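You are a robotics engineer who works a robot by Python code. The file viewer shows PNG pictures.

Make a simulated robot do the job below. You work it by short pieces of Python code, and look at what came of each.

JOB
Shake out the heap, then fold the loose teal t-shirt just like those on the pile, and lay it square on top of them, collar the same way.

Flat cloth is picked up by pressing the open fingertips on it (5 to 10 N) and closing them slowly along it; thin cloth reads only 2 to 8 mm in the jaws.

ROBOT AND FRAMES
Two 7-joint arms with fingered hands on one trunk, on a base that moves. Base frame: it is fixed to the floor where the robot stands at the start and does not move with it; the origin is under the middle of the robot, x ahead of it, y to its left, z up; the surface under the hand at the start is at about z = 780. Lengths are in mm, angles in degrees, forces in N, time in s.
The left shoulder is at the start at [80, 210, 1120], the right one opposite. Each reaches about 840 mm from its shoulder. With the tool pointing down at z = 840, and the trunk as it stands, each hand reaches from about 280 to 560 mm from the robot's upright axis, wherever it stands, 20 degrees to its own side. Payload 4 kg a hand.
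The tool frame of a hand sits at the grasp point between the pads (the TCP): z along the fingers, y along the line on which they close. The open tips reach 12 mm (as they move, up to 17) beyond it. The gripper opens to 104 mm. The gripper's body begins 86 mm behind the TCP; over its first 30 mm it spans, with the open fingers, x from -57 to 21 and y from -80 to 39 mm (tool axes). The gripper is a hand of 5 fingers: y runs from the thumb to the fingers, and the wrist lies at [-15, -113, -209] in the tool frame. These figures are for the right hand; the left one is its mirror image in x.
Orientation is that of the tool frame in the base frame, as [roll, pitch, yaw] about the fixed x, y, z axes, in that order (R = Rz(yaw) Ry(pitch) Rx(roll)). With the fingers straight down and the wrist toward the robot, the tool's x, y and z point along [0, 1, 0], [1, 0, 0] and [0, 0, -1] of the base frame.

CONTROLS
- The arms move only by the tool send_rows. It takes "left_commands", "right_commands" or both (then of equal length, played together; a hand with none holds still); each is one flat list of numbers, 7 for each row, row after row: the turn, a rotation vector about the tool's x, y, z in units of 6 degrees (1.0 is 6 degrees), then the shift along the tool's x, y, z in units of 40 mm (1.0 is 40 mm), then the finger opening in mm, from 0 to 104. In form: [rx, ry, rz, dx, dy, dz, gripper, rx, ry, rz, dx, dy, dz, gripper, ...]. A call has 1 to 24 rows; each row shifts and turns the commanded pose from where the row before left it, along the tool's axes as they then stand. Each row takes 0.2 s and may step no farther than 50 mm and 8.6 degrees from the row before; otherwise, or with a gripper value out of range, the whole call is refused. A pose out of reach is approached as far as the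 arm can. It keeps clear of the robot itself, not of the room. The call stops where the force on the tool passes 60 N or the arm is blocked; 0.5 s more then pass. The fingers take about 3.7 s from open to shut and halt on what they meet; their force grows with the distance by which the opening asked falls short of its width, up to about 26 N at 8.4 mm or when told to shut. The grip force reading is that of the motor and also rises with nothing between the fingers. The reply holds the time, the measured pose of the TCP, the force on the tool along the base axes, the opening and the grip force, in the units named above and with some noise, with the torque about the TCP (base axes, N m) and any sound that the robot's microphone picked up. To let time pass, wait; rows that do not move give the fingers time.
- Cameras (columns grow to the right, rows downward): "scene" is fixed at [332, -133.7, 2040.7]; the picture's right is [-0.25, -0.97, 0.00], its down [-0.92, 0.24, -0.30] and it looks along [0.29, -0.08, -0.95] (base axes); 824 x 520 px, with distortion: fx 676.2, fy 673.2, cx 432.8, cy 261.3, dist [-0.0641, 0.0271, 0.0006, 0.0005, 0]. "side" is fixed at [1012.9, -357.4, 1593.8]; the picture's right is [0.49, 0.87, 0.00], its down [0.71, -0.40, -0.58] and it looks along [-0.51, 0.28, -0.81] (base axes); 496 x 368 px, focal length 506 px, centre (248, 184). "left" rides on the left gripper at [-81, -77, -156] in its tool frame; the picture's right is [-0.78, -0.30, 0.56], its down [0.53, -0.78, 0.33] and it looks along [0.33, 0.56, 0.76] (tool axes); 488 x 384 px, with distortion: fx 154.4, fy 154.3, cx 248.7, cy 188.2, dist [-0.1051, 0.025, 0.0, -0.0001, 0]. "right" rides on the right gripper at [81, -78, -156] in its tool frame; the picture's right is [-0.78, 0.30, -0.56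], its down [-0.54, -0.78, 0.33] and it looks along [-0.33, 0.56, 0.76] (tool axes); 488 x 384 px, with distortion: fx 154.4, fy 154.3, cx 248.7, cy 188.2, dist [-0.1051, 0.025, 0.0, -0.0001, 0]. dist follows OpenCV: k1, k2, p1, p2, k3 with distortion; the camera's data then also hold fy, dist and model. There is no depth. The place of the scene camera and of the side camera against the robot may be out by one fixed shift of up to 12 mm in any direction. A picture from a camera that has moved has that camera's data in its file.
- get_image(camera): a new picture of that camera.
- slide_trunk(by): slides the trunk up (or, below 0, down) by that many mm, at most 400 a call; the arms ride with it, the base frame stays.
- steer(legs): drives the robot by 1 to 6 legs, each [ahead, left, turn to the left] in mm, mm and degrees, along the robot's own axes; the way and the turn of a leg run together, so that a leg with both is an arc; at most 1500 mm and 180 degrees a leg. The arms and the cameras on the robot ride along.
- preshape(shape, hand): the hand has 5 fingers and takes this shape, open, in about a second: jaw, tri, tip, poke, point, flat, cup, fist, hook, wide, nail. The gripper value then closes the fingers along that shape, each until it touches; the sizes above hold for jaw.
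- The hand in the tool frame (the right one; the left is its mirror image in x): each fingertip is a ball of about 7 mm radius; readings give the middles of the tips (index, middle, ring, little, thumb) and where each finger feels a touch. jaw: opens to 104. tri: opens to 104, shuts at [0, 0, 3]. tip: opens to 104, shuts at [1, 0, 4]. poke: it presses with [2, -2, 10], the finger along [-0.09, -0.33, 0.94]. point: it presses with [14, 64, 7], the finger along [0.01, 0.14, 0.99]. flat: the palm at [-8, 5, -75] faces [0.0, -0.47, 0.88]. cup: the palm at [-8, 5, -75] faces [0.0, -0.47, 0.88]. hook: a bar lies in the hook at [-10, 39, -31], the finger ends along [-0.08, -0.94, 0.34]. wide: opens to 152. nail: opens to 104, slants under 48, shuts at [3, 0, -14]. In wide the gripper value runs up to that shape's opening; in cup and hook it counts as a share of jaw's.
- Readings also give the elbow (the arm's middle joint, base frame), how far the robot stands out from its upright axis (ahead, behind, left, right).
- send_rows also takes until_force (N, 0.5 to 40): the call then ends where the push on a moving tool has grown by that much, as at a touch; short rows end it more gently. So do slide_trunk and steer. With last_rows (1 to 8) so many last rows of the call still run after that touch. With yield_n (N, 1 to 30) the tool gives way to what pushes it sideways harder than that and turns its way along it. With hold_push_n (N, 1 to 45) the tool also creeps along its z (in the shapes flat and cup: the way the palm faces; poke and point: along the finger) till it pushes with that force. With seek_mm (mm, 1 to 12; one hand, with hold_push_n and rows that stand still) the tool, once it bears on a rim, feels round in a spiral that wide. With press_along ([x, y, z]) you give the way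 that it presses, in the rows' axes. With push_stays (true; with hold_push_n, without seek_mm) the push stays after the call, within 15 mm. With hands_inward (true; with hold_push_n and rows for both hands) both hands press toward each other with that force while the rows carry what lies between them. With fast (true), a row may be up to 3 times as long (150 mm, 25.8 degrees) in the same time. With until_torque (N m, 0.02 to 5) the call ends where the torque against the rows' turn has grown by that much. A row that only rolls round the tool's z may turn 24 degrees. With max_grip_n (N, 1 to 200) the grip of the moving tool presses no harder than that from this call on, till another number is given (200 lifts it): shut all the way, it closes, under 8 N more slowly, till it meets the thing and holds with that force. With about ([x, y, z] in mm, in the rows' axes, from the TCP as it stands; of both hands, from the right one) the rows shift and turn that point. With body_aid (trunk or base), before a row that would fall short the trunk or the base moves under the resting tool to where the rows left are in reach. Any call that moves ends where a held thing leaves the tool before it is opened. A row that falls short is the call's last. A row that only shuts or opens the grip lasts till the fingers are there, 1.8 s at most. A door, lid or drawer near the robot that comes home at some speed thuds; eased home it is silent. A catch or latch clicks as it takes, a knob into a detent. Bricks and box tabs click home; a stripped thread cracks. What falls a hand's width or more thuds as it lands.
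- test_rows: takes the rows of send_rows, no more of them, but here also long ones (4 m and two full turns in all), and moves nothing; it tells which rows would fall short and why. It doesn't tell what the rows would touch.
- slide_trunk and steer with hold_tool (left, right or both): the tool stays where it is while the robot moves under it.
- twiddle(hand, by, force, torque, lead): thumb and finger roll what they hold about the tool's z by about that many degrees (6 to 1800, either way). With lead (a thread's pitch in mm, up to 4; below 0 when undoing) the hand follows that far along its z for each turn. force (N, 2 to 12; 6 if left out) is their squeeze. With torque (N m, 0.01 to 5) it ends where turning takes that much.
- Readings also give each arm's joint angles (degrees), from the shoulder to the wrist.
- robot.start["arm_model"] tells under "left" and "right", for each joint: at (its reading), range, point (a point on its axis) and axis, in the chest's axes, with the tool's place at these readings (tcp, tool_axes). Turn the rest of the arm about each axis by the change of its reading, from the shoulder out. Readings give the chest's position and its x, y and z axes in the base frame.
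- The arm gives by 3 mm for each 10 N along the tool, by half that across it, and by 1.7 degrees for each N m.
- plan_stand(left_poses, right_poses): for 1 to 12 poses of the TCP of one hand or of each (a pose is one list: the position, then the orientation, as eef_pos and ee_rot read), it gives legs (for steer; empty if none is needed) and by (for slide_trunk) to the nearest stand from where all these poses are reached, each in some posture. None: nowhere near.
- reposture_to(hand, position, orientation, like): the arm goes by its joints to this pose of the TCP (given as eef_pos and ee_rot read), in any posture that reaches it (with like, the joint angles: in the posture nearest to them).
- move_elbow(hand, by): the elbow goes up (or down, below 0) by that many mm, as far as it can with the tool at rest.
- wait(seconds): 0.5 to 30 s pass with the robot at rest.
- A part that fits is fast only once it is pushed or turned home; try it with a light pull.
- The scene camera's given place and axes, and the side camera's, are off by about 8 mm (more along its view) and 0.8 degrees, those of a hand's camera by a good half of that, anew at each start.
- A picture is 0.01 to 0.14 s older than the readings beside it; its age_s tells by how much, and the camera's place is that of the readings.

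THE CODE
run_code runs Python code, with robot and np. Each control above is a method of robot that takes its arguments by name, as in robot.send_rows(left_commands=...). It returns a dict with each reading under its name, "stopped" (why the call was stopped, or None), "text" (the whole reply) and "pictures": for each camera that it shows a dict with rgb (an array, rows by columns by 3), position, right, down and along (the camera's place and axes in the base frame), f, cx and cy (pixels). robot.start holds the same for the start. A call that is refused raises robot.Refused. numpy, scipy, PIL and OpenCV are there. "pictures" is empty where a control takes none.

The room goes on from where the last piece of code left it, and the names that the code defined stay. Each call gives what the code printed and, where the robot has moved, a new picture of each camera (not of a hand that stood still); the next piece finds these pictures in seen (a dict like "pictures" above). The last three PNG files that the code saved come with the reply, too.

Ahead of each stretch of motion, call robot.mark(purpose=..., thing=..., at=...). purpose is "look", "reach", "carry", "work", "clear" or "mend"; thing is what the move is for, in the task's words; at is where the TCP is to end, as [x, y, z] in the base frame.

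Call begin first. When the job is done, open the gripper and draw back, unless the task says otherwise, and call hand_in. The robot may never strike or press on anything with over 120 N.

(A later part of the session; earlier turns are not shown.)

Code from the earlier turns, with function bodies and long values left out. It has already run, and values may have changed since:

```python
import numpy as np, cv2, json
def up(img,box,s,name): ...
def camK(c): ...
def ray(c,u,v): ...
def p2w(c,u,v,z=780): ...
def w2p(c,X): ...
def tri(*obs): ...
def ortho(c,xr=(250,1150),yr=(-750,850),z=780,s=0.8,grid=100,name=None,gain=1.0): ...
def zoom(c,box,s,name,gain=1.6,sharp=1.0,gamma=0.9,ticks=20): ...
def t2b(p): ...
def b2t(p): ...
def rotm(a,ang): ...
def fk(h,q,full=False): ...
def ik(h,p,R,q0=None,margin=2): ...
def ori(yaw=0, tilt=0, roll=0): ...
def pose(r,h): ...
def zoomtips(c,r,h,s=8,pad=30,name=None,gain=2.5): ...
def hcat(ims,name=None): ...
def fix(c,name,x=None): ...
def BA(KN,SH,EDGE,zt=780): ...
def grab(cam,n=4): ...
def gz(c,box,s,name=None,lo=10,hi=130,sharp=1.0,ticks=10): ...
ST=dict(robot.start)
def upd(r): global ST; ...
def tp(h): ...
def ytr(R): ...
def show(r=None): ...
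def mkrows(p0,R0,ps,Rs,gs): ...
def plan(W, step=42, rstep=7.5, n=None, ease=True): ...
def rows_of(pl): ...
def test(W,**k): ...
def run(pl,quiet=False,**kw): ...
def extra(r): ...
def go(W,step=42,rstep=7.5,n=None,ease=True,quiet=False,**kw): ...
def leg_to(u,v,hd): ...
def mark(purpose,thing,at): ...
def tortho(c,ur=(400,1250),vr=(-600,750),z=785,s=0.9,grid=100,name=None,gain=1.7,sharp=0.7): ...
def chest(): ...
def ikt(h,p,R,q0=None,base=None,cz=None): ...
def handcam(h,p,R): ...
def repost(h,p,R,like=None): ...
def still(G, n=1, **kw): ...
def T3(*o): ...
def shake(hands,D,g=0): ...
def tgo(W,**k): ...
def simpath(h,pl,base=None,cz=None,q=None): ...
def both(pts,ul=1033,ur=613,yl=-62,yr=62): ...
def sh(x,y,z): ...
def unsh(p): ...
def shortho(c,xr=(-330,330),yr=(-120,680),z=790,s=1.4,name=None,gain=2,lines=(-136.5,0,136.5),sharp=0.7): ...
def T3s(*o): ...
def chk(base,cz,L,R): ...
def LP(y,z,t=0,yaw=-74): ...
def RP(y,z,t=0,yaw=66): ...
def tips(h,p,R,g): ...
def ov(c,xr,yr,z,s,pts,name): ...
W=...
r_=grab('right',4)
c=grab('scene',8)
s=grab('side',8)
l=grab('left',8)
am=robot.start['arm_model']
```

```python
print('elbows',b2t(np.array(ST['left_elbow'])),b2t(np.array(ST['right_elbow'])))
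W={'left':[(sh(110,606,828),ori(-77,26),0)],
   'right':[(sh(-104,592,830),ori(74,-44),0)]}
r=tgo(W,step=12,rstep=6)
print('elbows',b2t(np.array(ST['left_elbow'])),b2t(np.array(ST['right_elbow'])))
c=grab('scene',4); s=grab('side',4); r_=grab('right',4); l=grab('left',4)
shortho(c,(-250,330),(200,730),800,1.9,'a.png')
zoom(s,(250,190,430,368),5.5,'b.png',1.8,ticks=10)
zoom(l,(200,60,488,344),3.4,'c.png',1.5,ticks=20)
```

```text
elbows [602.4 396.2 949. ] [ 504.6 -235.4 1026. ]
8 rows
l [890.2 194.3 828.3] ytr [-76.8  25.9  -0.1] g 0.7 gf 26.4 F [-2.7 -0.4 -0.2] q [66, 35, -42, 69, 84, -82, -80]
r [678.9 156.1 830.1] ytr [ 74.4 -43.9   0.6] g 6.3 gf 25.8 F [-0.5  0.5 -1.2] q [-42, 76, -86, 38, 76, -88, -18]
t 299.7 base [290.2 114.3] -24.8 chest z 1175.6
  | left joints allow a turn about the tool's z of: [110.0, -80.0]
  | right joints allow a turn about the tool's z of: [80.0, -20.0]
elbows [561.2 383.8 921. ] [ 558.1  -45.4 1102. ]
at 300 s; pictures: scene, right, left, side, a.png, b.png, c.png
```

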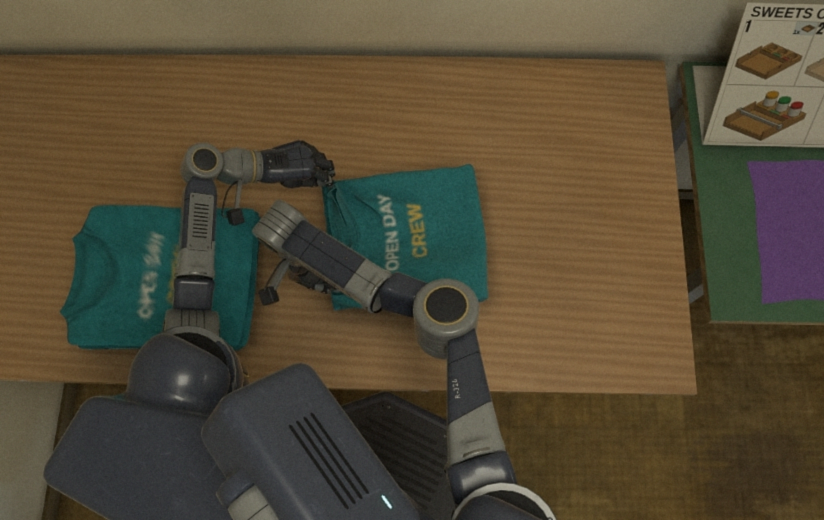

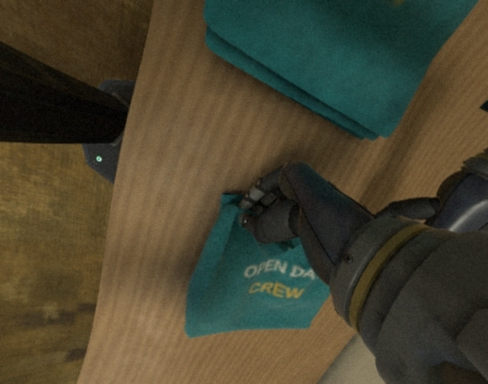

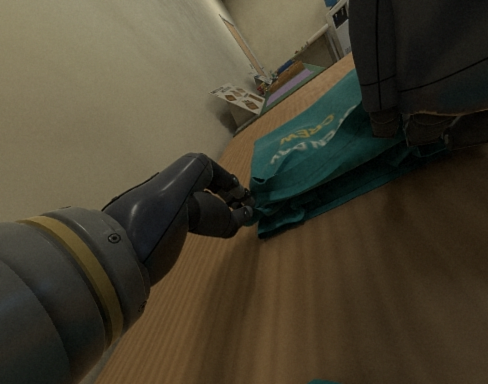

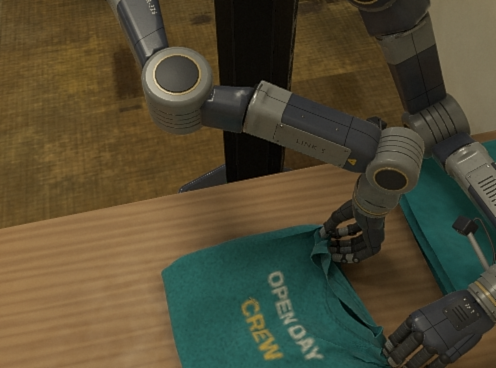

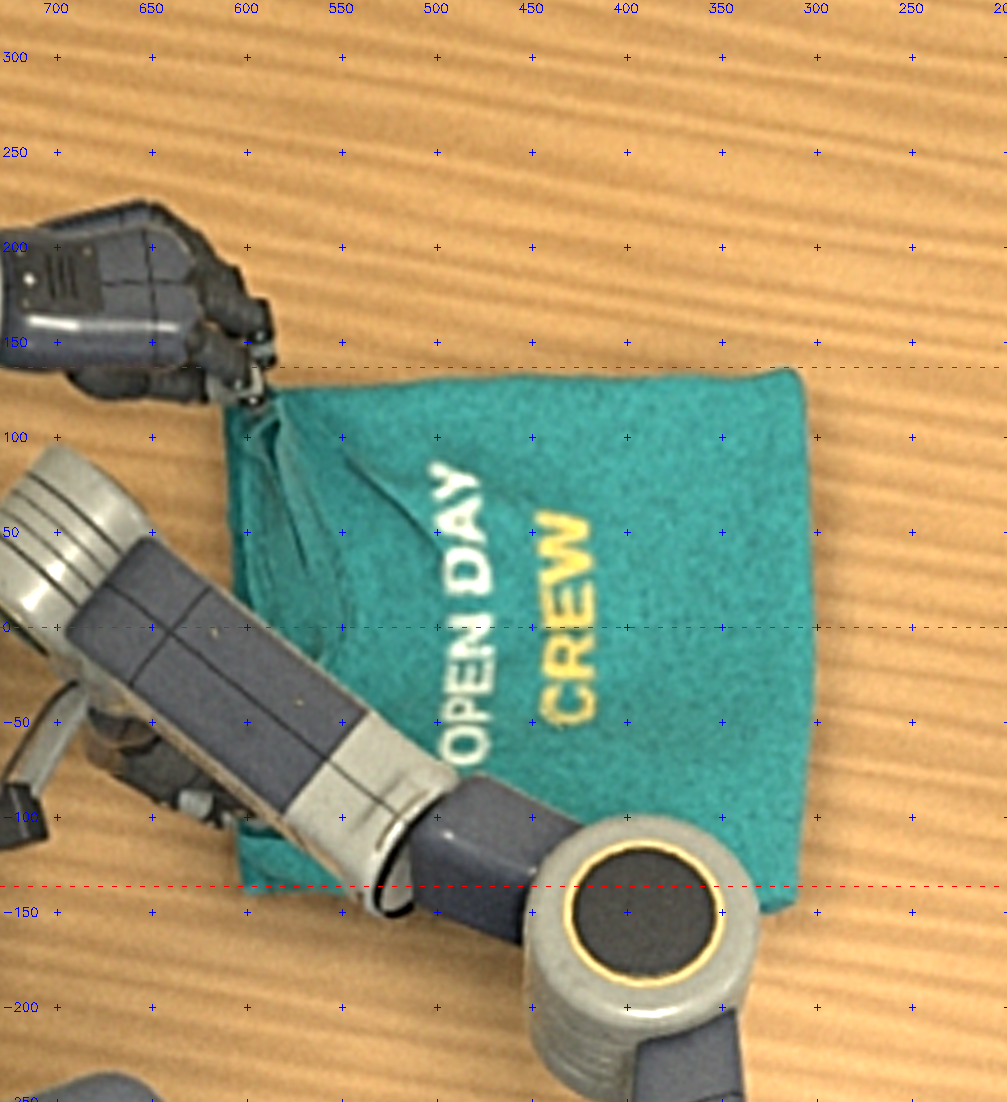

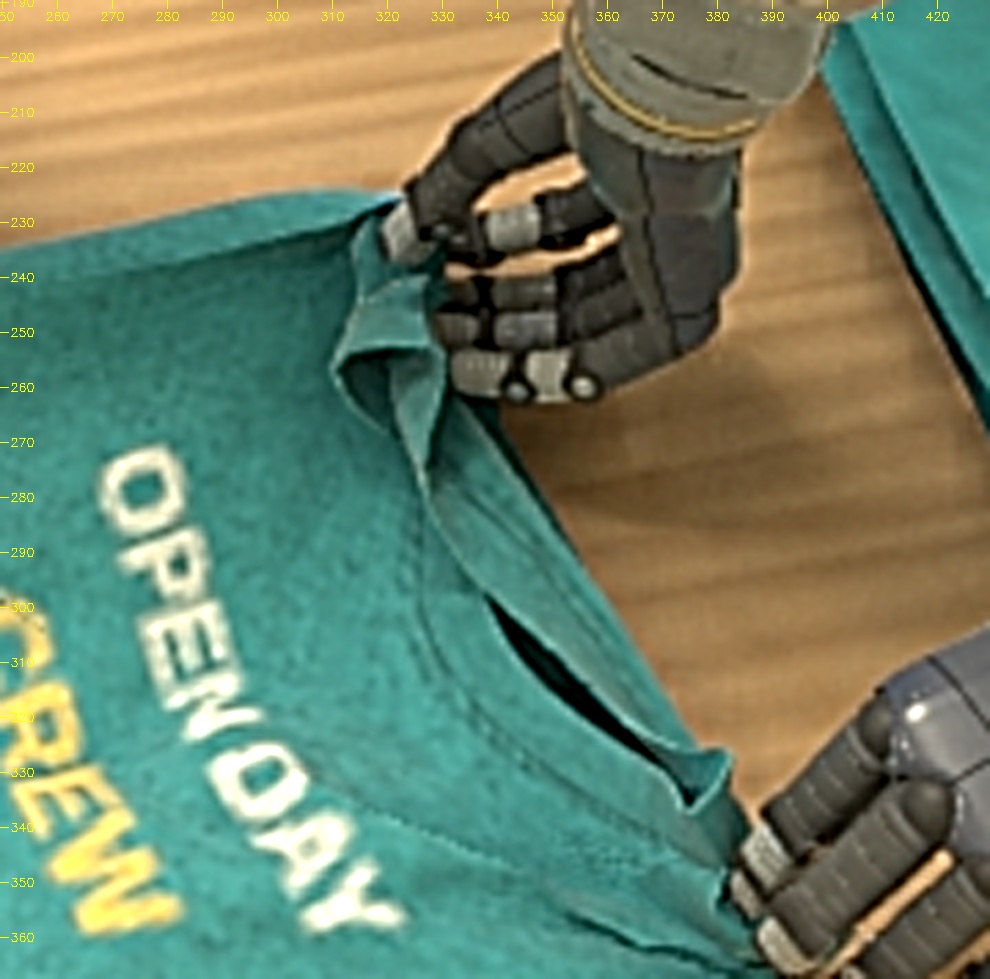

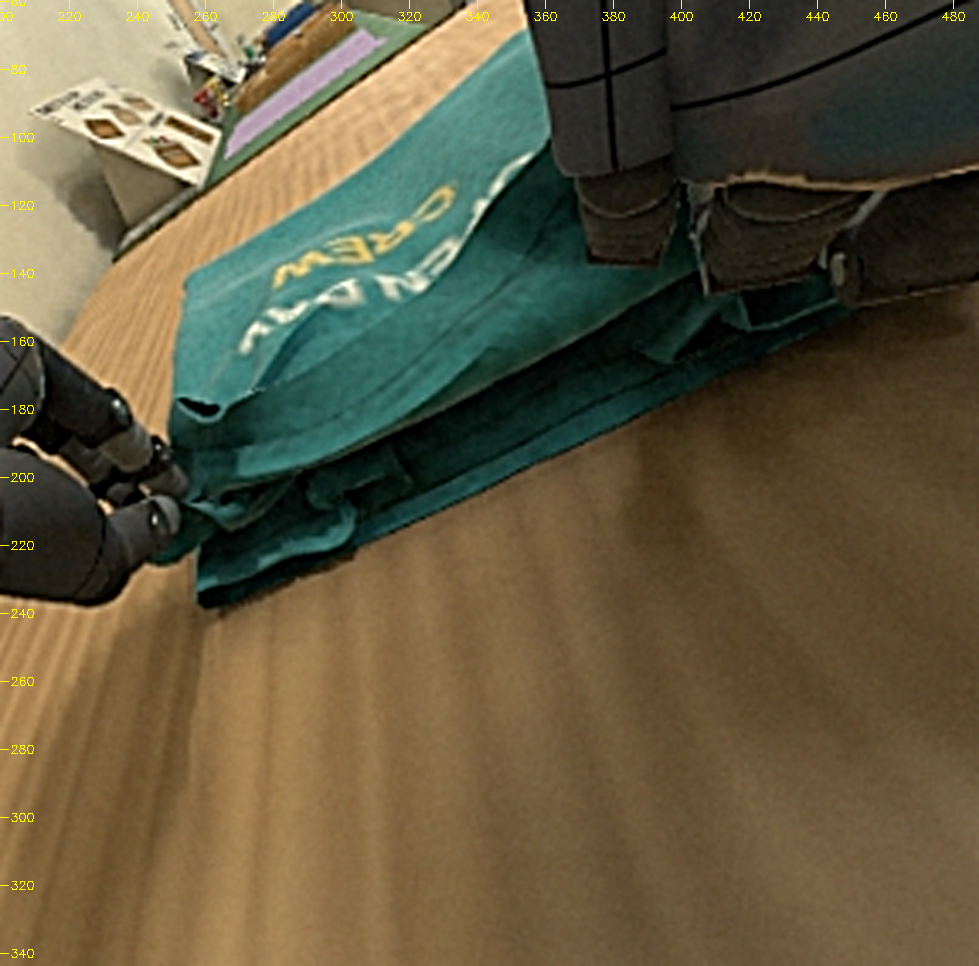

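```python
W={'left':[(sh(110,618,820),ori(-77,28),0)],
   'right':[(sh(-104,606,823),ori(74,-46),0)]}
r=tgo(W,step=8,rstep=6,quiet=True)
mark('clear','shoulders of the teal t-shirt',sh(110,665,845))
r=still({'left':[12,24],'right':[14,26]})
c=grab('scene',4); s=grab('side',4); l=grab('left',4)
shortho(c,(-250,330),(200,730),800,1.9,'a.png')
zoom(s,(250,190,430,368),5.5,'b.png',1.8,ticks=10)
zoom(l,(200,60,488,344),3.4,'c.png',1.5,ticks=20)
```

```text
l [888.2 206.5 819.9] ytr [-76.8  28.1   0. ] g 25.5 gf 0.0 F [-0.5  0.6 -2.2] q [67, 34, -41, 66, 86, -84, -84]
r [676.9 170.1 823. ] ytr [ 73.9 -45.9  -0.1] g 25.5 gf 0.1 F [-1.5  2.8 -2.3] q [-48, 76, -86, 31, 76, -88, -19]
t 302.8 base [290.2 114.3] -24.8 chest z 1175.6
  | left_mean force: [0.03, 0.57, -1.93]
  | right_mean force: [-0.24, 1.68, -2.51]
  | left joints allow a turn about the tool's z of: [100.0, -80.0]
  | right joints allow a turn about the tool's z of: [70.0, -20.0]
at 303 s; pictures: scene, right, left, side, a.png, b.png, c.png
```

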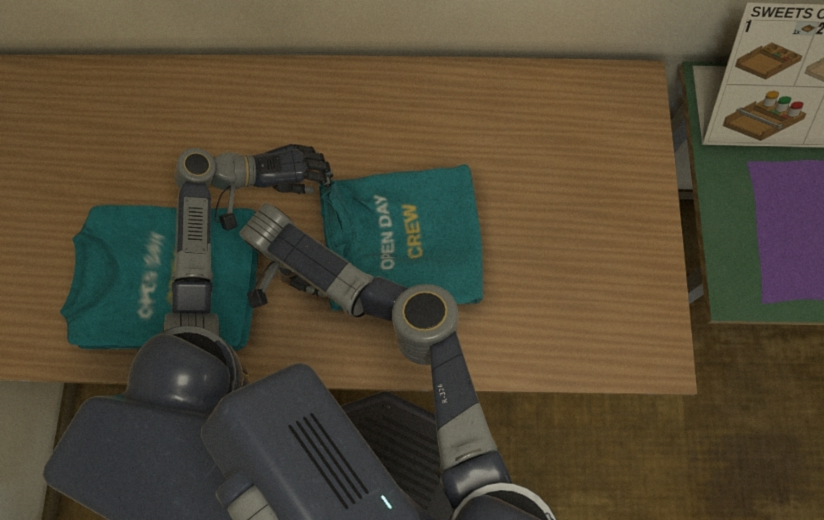

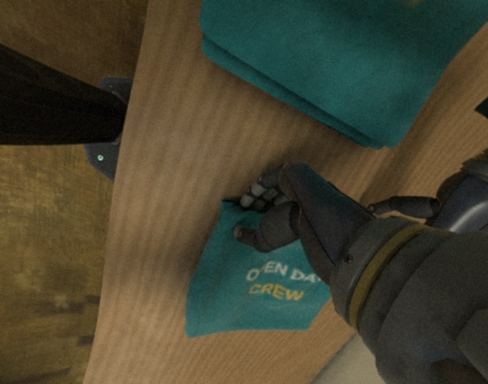

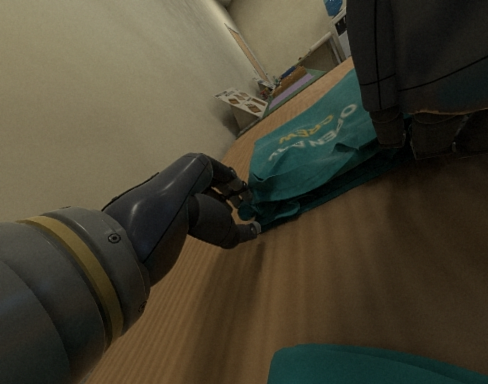

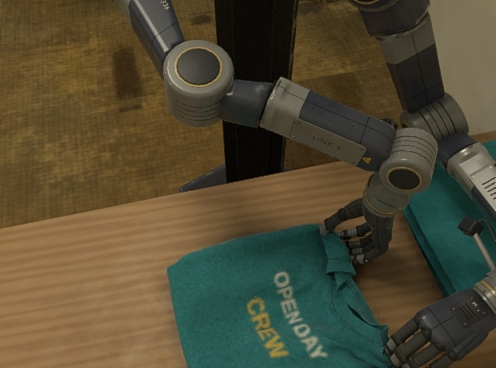

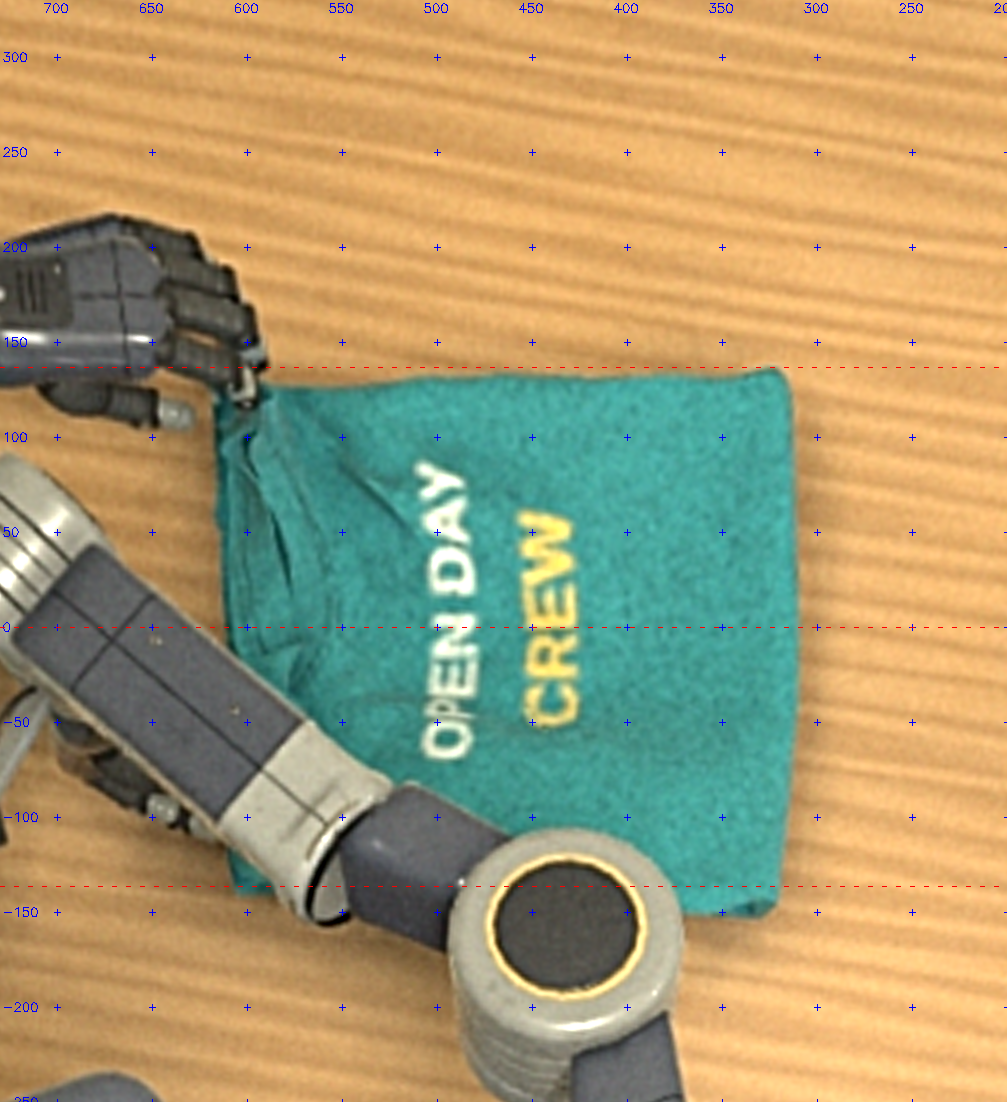

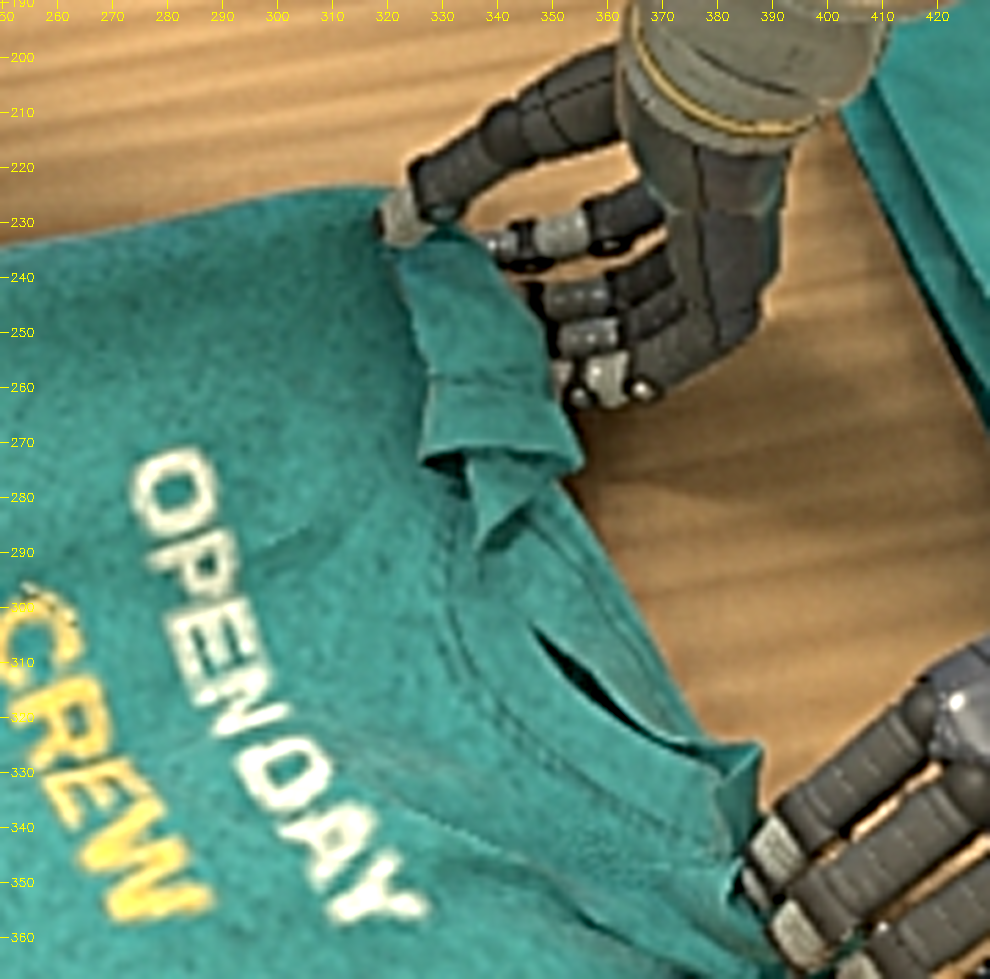

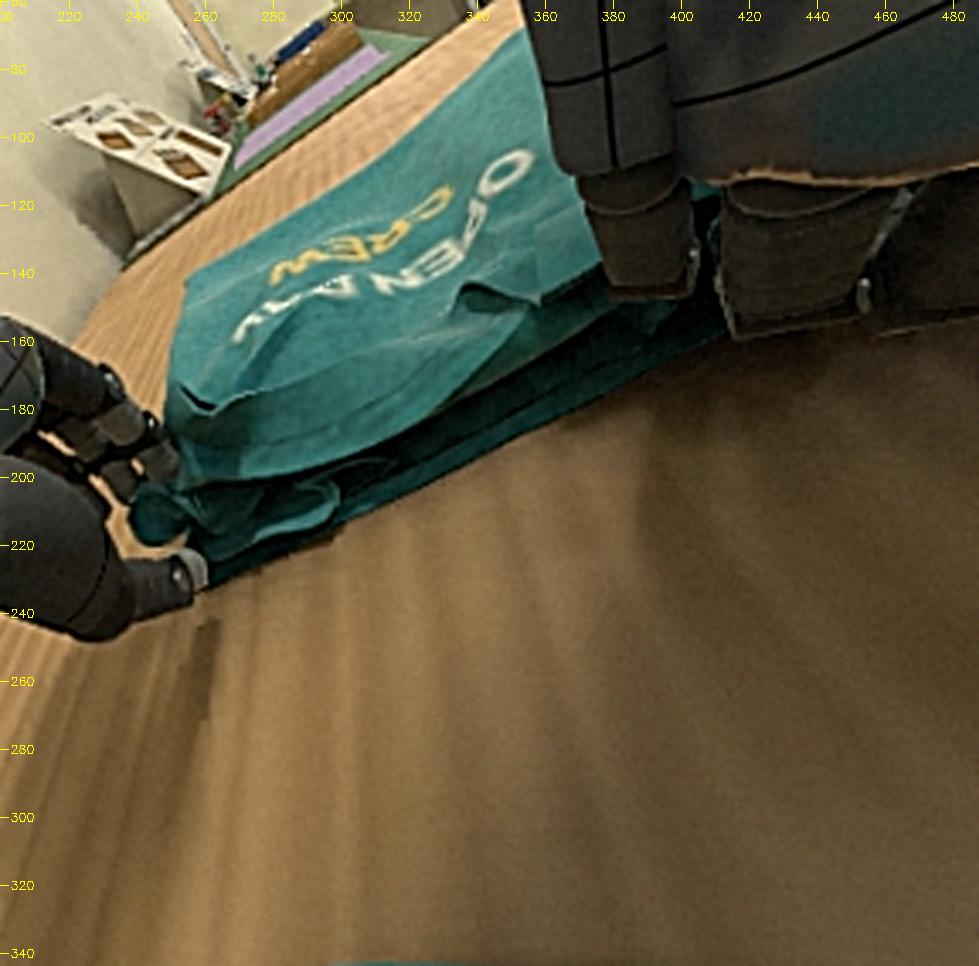

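```python
c=grab('scene',8); s=grab('side',8); l=grab('left',8); r_=grab('right',8)
zoom(c,(310,170,390,260),11,'a.png',1.9,ticks=5)
zoom(s,(305,215,400,368),7,'b.png',1.8,ticks=5)
zoom(l,(225,110,400,240),6,'c.png',1.7,ticks=10)
print('near tip fwd',T3s((s,355,275),(l,358,149)))
print('near tip back',T3s((s,327,273),(l,340,135)))
print('near flap pt',T3s((s,337,289),(l,334,146)))
print('far tip a',T3s((s,388,326),(l,263,181)))
print('far tip b',T3s((s,380,334),(l,253,175)))
for h in ['left','right']:
    p,R=tp(h); print(h,[ (np.round(unsh(t)).tolist(), round(t[2])) for t in tips(h,p,R,25)])
```

```text
near tip fwd ([-23.0, 607.0], 820, [0.4, 0.4])
near tip back ([-31.0, 564.0], 823, [9.5, 9.5])
near flap pt ([-12.0, 570.0], 815, [1.5, 1.5])
far tip a ([74.0, 606.0], 841, [1.8, 1.8])
far tip b ([84.0, 588.0], 846, [0.3, 0.3])
left [([106.0, 599.0], 826), ([123.0, 600.0], 826), ([139.0, 604.0], 829), ([108.0, 635.0], 808)]
right [([-105.0, 619.0], 807), ([-90.0, 612.0], 806), ([-74.0, 608.0], 809), ([-111.0, 591.0], 836)]
at 303 s; pictures: a.png, b.png, c.png
```

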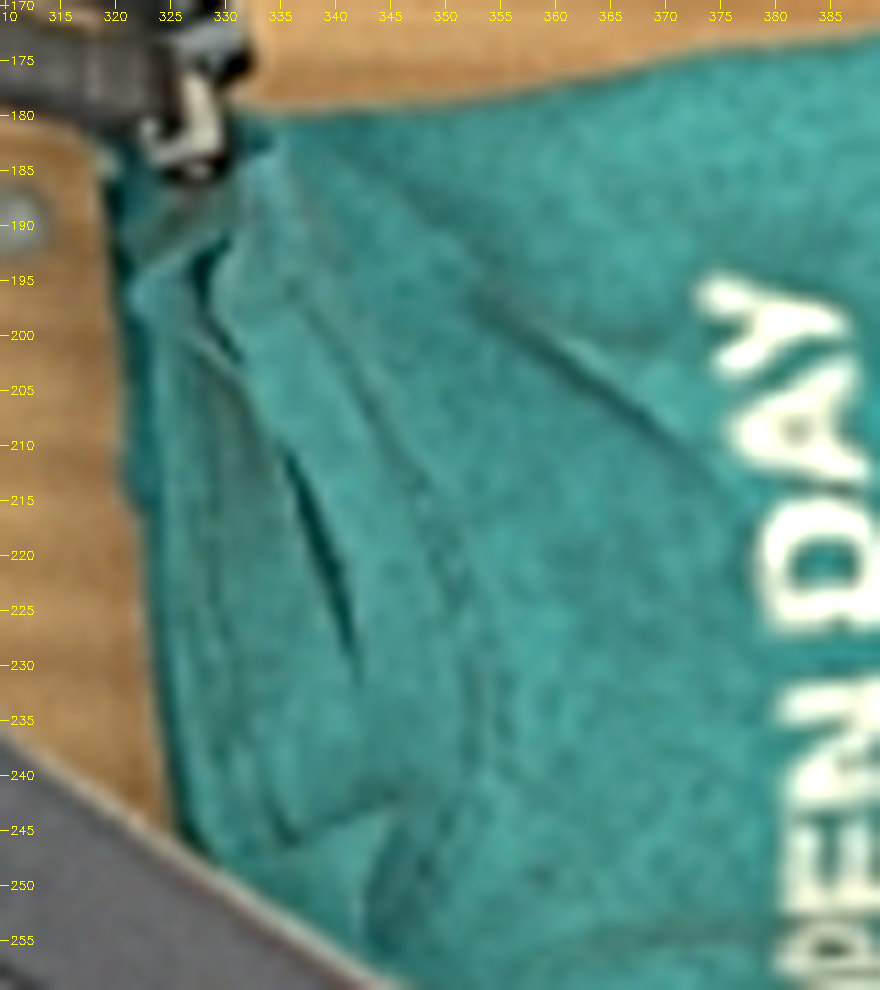

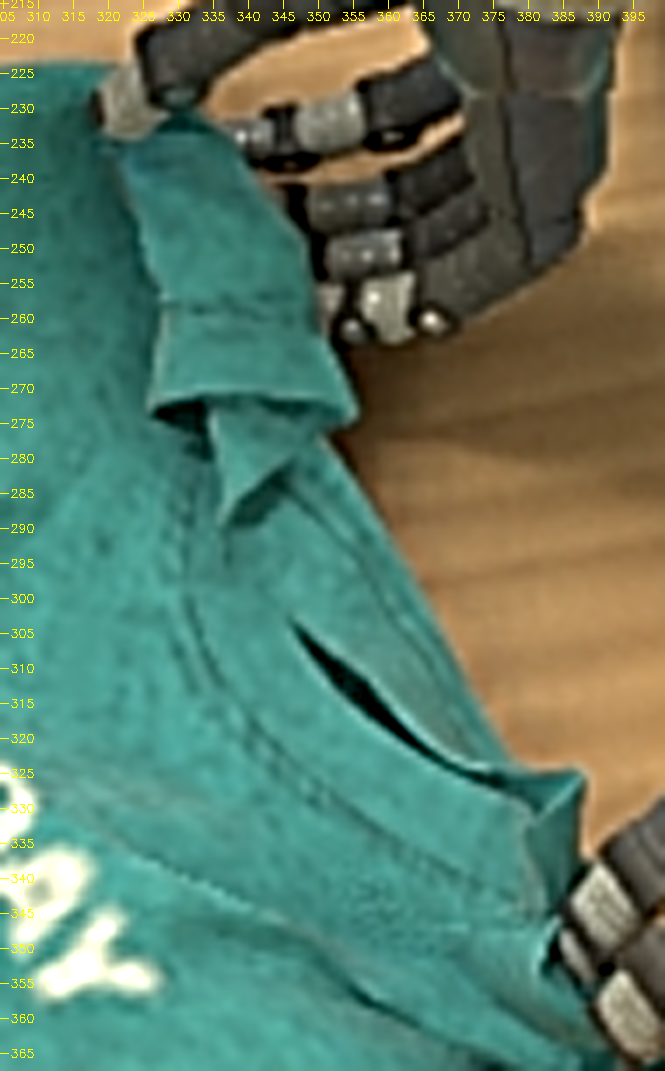

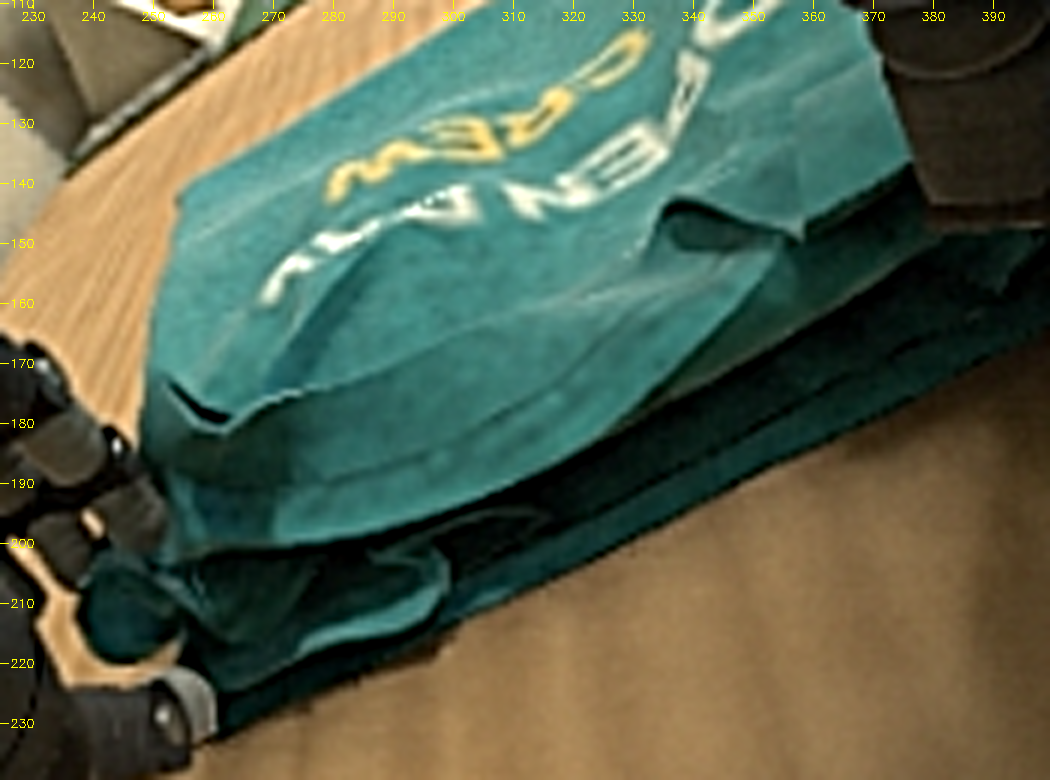

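```python
mark('reach','collar of the teal t-shirt, near neck tip',sh(-38,587,822))
W={'left':[(sh(104,650,826),ori(-77,24),30),(sh(125,660,850),ori(-77,12),46),(sh(150,645,868),ori(-77,0),62)],
   'right':[(sh(-106,630,830),ori(74,-42),32),(sh(-80,615,868),ori(76,-22),46),(sh(-40,588,862),ori(80,-4),56)]}
r=tgo(W,step=20,rstep=7)
c=grab('scene',6); s=grab('side',6); r_=grab('right',6); l=grab('left',6)
shortho(c,(-250,330),(200,730),805,1.9,'a.png')
zoom(s,(280,200,420,368),6,'b.png',1.8,ticks=10)
zoom(l,(230,60,460,260),4.4,'c.png',1.6,ticks=10)
```

```text
8 rows
l [924.6 237.1 868.1] ytr [-77.4   0.2   0.1] g 61.9 gf 0.0 F [-0.8  0.5 -0.7] q [60, 53, -48, 68, 72, -88, -63]
r [743.5 159.5 861.4] ytr [79.9 -4.2 -0. ] g 53.5 gf 0.1 F [-2.3  0.8 -0.6] q [-16, 69, -75, 59, 84, -64, -37]
t 305.9 base [290.2 114.3] -24.8 chest z 1176.0
  | left joints allow a turn about the tool's z of: [80.0, -150.0]
  | right joints allow a turn about the tool's z of: [160.0, -50.0]
at 306 s; pictures: scene, right, left, side, a.png, b.png, c.png
```

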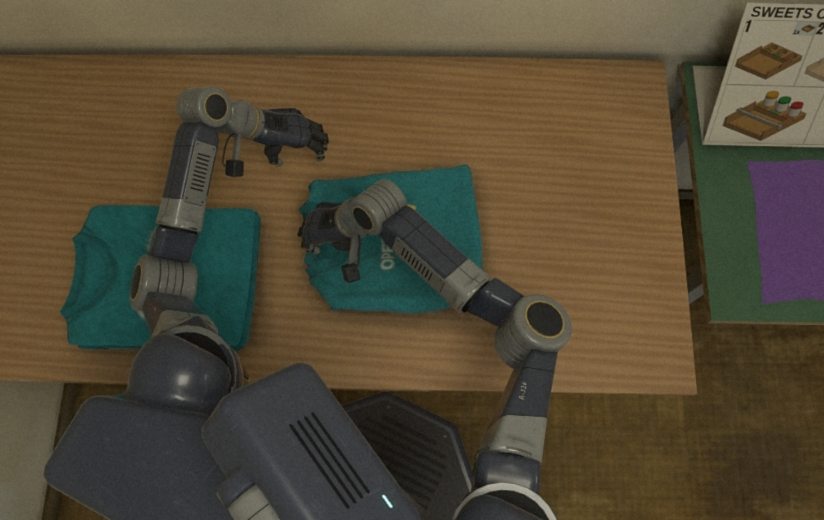

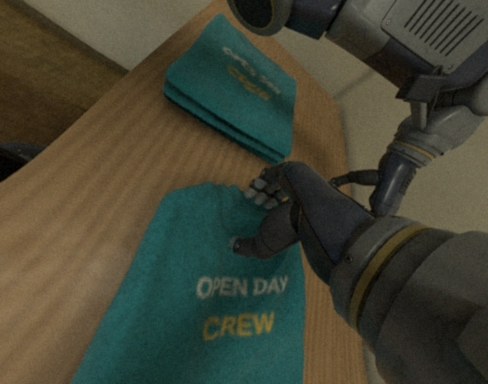

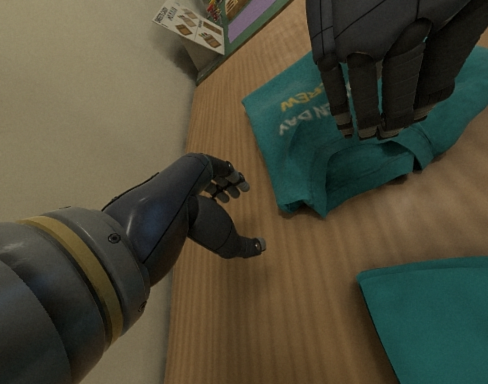

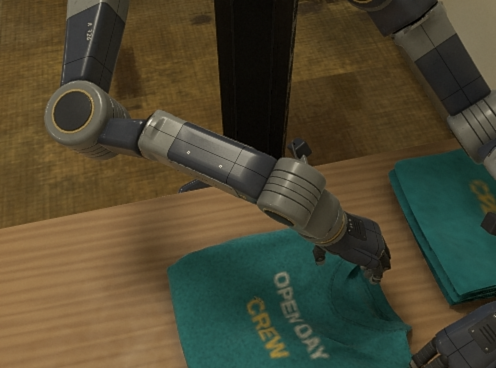

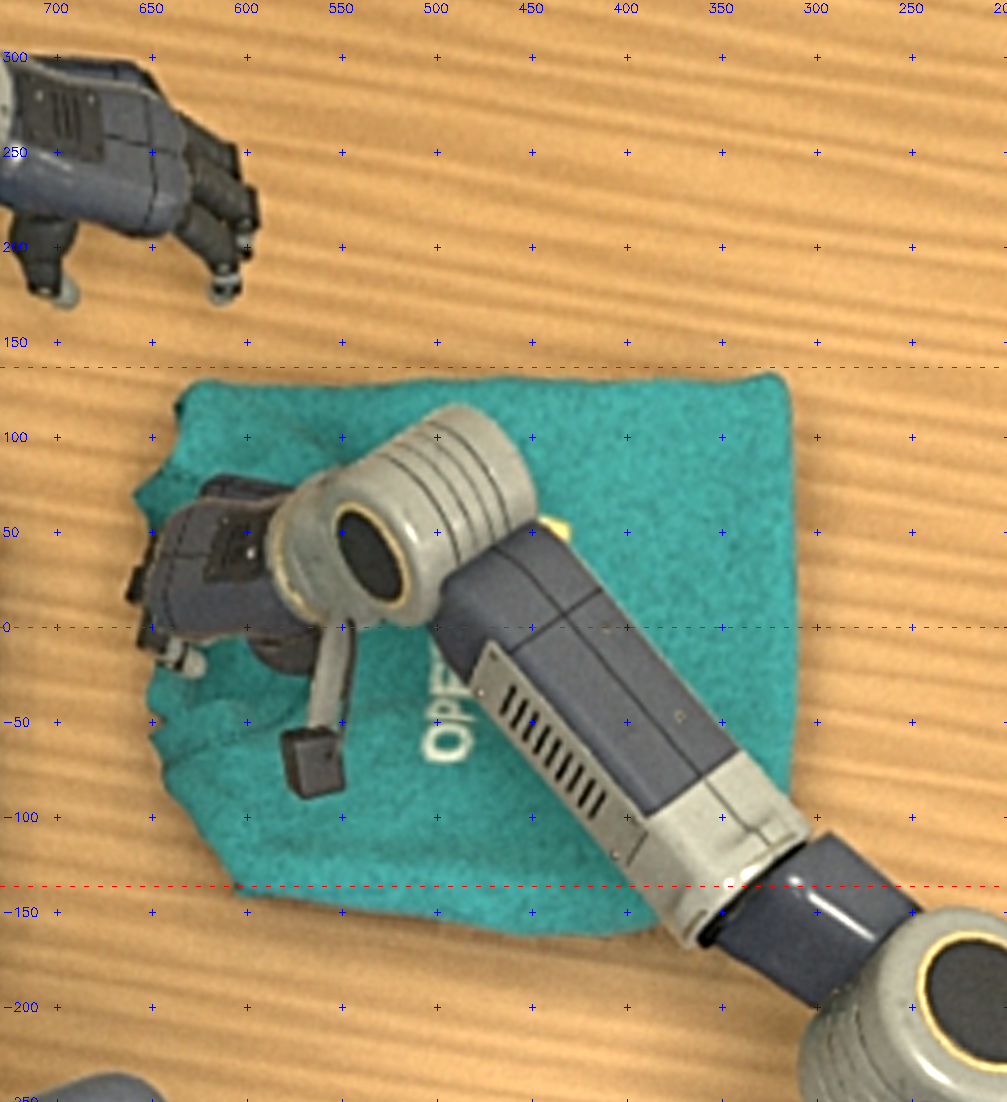

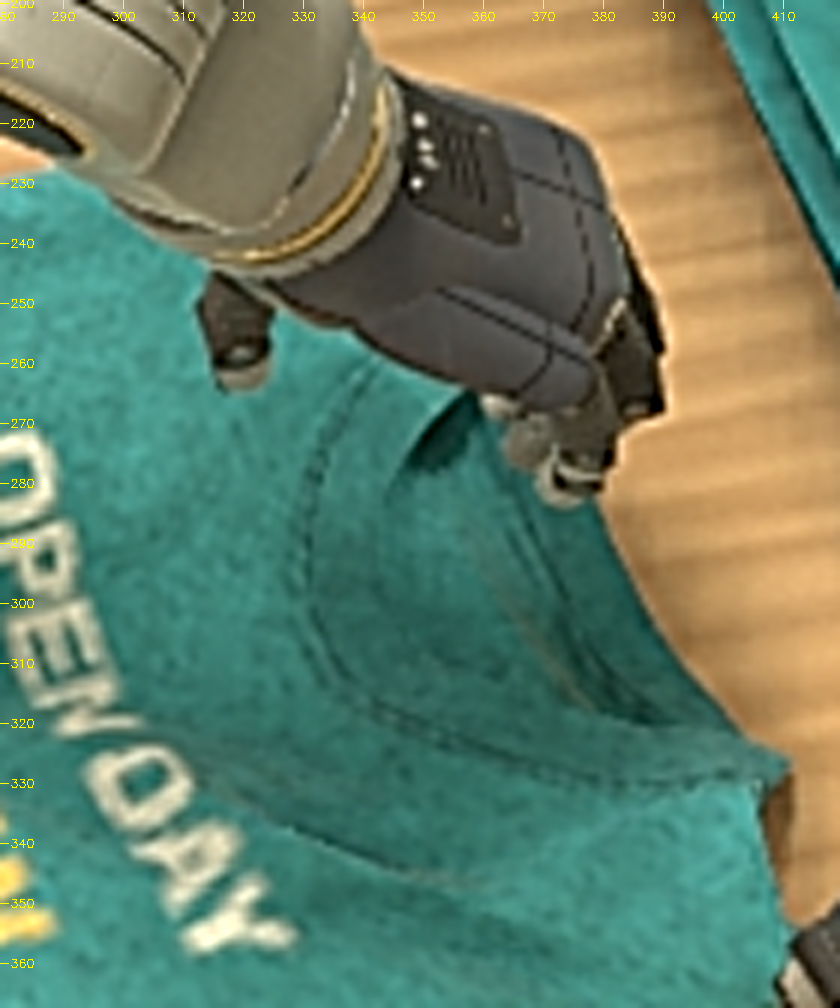

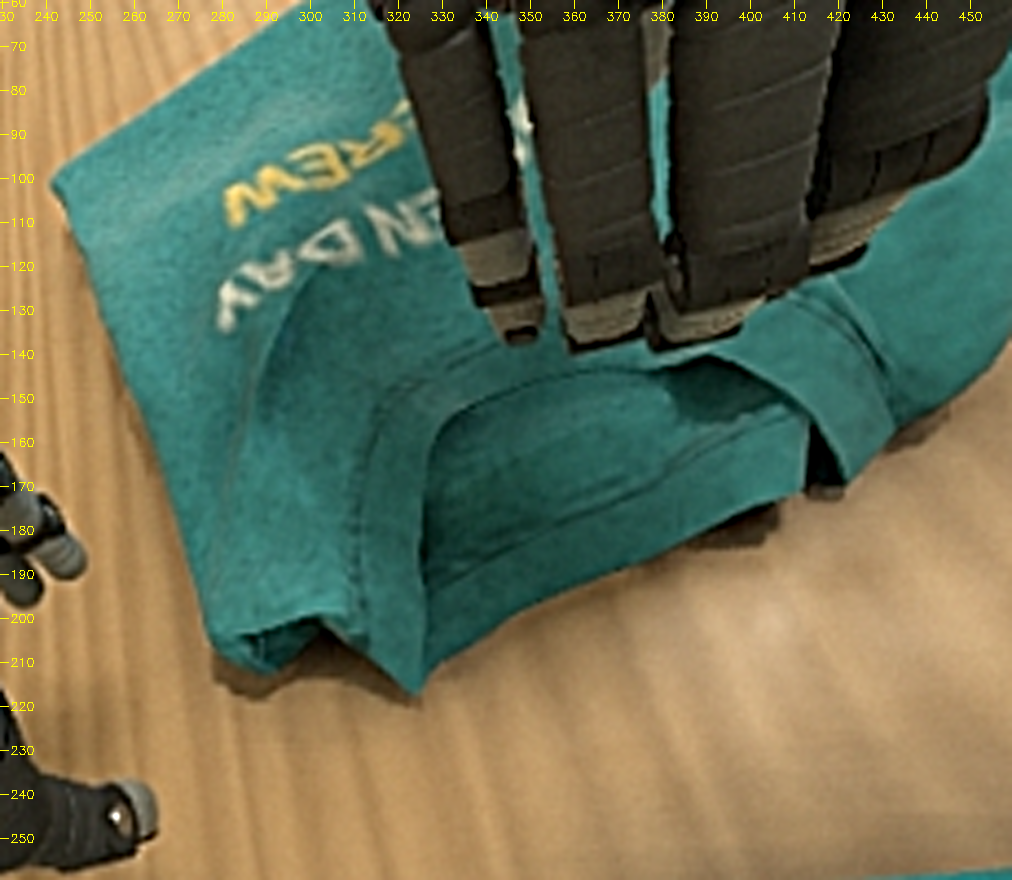

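```python
S1=[(608,600,792,0),(590,582,830,2),(460,452,950,8),(325,320,1085,14)]
for yr_ in (92,85):
    chk((290.2,114.3,-24.8),1175,[(sh(104,yl,z),(-80,t,0)) for yl,yr,z,t in S1],[(sh(-116,yr,z),(yr_,t*0.5,0)) for yl,yr,z,t in S1])
print(ST['trunk travel left (down, up)'], ST['stands out'])
shortho(r_,(-200,160),(400,700),805,2.8,'a.png')
shortho(l,(-200,160),(400,700),805,2.8,'b.png')
```

```text
[884. 196. 792.] L [64, 47, -64, 71, 74, -76, -63] 0.0 | R [-12, 50, -68, 68, 74, -67, -51] 0.0 [ 489. -177.  978.]
[886. 178. 830.] L [63, 49, -63, 75, 76, -78, -58] 0.0 | R [-8, 52, -67, 73, 75, -71, -49] 0.0 [ 490. -193.  986.]
[901.  49. 950.] L [45, 62, -56, 75, 80, -75, -39] 0.0 | R [9, 61, -57, 81, 88, -90, -54] 0.0 [ 478. -265. 1022.]
[ 916.  -85. 1085.] L [24, 81, -50, 59, 84, -72, -29] 0.0 | R [16, 78, -44, 67, 103, -109, -60] 0.0 [ 482. -310. 1101.]
[884. 196. 792.] L [64, 47, -64, 71, 74, -76, -63] 0.0 | R [-9, 49, -70, 72, 69, -63, -42] 0.0 [ 483. -185.  975.]
[886. 178. 830.] L [63, 49, -63, 75, 76, -78, -58] 0.0 | R [-6, 51, -69, 77, 71, -68, -41] 0.0 [ 484. -201.  983.]
[901.  49. 950.] L [45, 62, -56, 75, 80, -75, -39] 0.0 | R [11, 60, -58, 85, 85, -87, -46] 0.0 [ 469. -270. 1016.]
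[ 916.  -85. 1085.] L [24, 81, -50, 59, 84, -72, -29] 0.0 | R [18, 76, -43, 71, 100, -106, -54] 0.0 [ 473. -315. 1092.]
[-550.0, 290.0] [590.0, 270.0, 540.0, 290.0]
at 306 s; pictures: a.png, b.png
```

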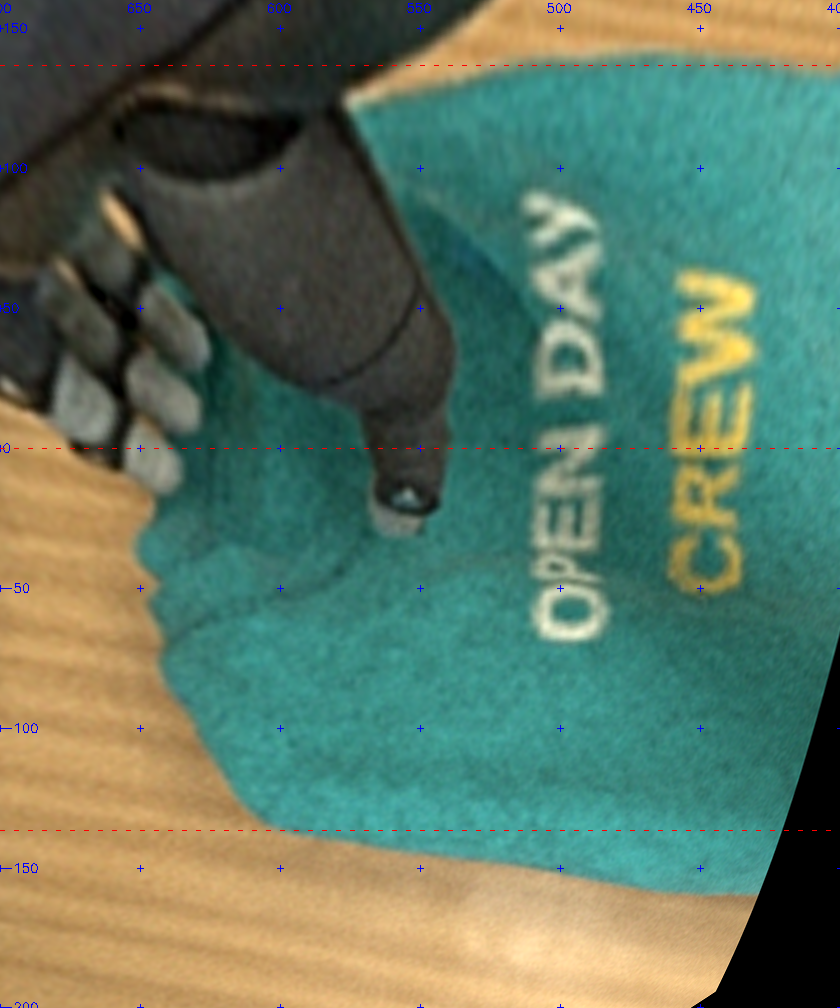

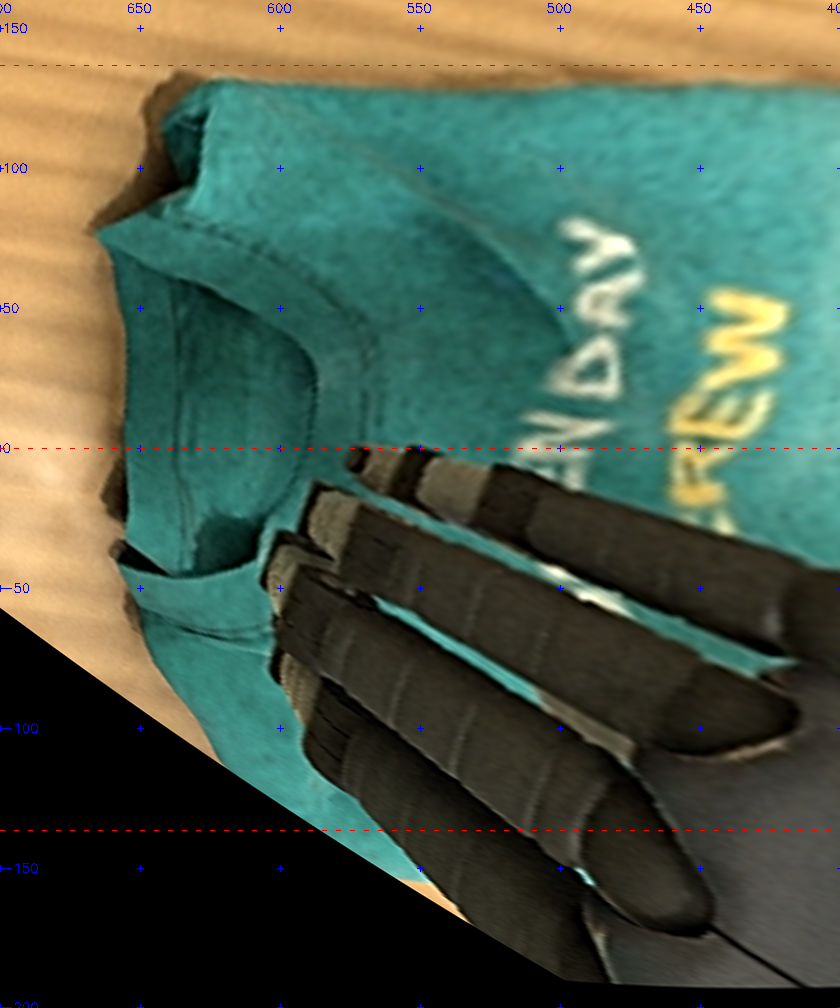

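```python
mark('reach','folded teal t-shirt, collar-end corners',sh(104,608,795))
RL=ori(-80,3); RR=ori(88,-1.5)
W={'left':[(sh(112,614,852),RL,64),(sh(104,608,832),RL,64)],
   'right':[(sh(-104,598,854),RR,64),(sh(-115,600,832),RR,64)]}
r=tgo(W,step=22,rstep=6)
c=grab('scene',4); r_=grab('right',6); l=grab('left',6)
ov(l,(20,180),(500,700),798,4.5,tips('left',sh(104,608,795),RL,64),'a.png')
ov(r_,(-190,-30),(500,700),798,4.5,tips('right',sh(-115,600,795),RR,64),'b.png')
shortho(c,(-250,250),(250,730),805,1.9,'c.png')
```

```text
5 rows
l [883.7 196.2 832. ] ytr [-79.8   3.    0. ] g 63.3 gf 0.0 F [-0.2  1.1 -2.3] q [63, 44, -52, 76, 70, -85, -62]
r [666.1 161.9 832.4] ytr [88.  -1.4  0.2] g 63.0 gf 0.1 F [-2.2  1.5 -0.2] q [-8, 61, -80, 75, 81, -62, -37]
t 307.4 base [290.2 114.3] -24.8 chest z 1174.7
  | left joints allow a turn about the tool's z of: [120.0, -150.0]
  | right joints allow a turn about the tool's z of: [210.0, -90.0]
at 307 s; pictures: scene, right, left, side, a.png, b.png, c.png
```

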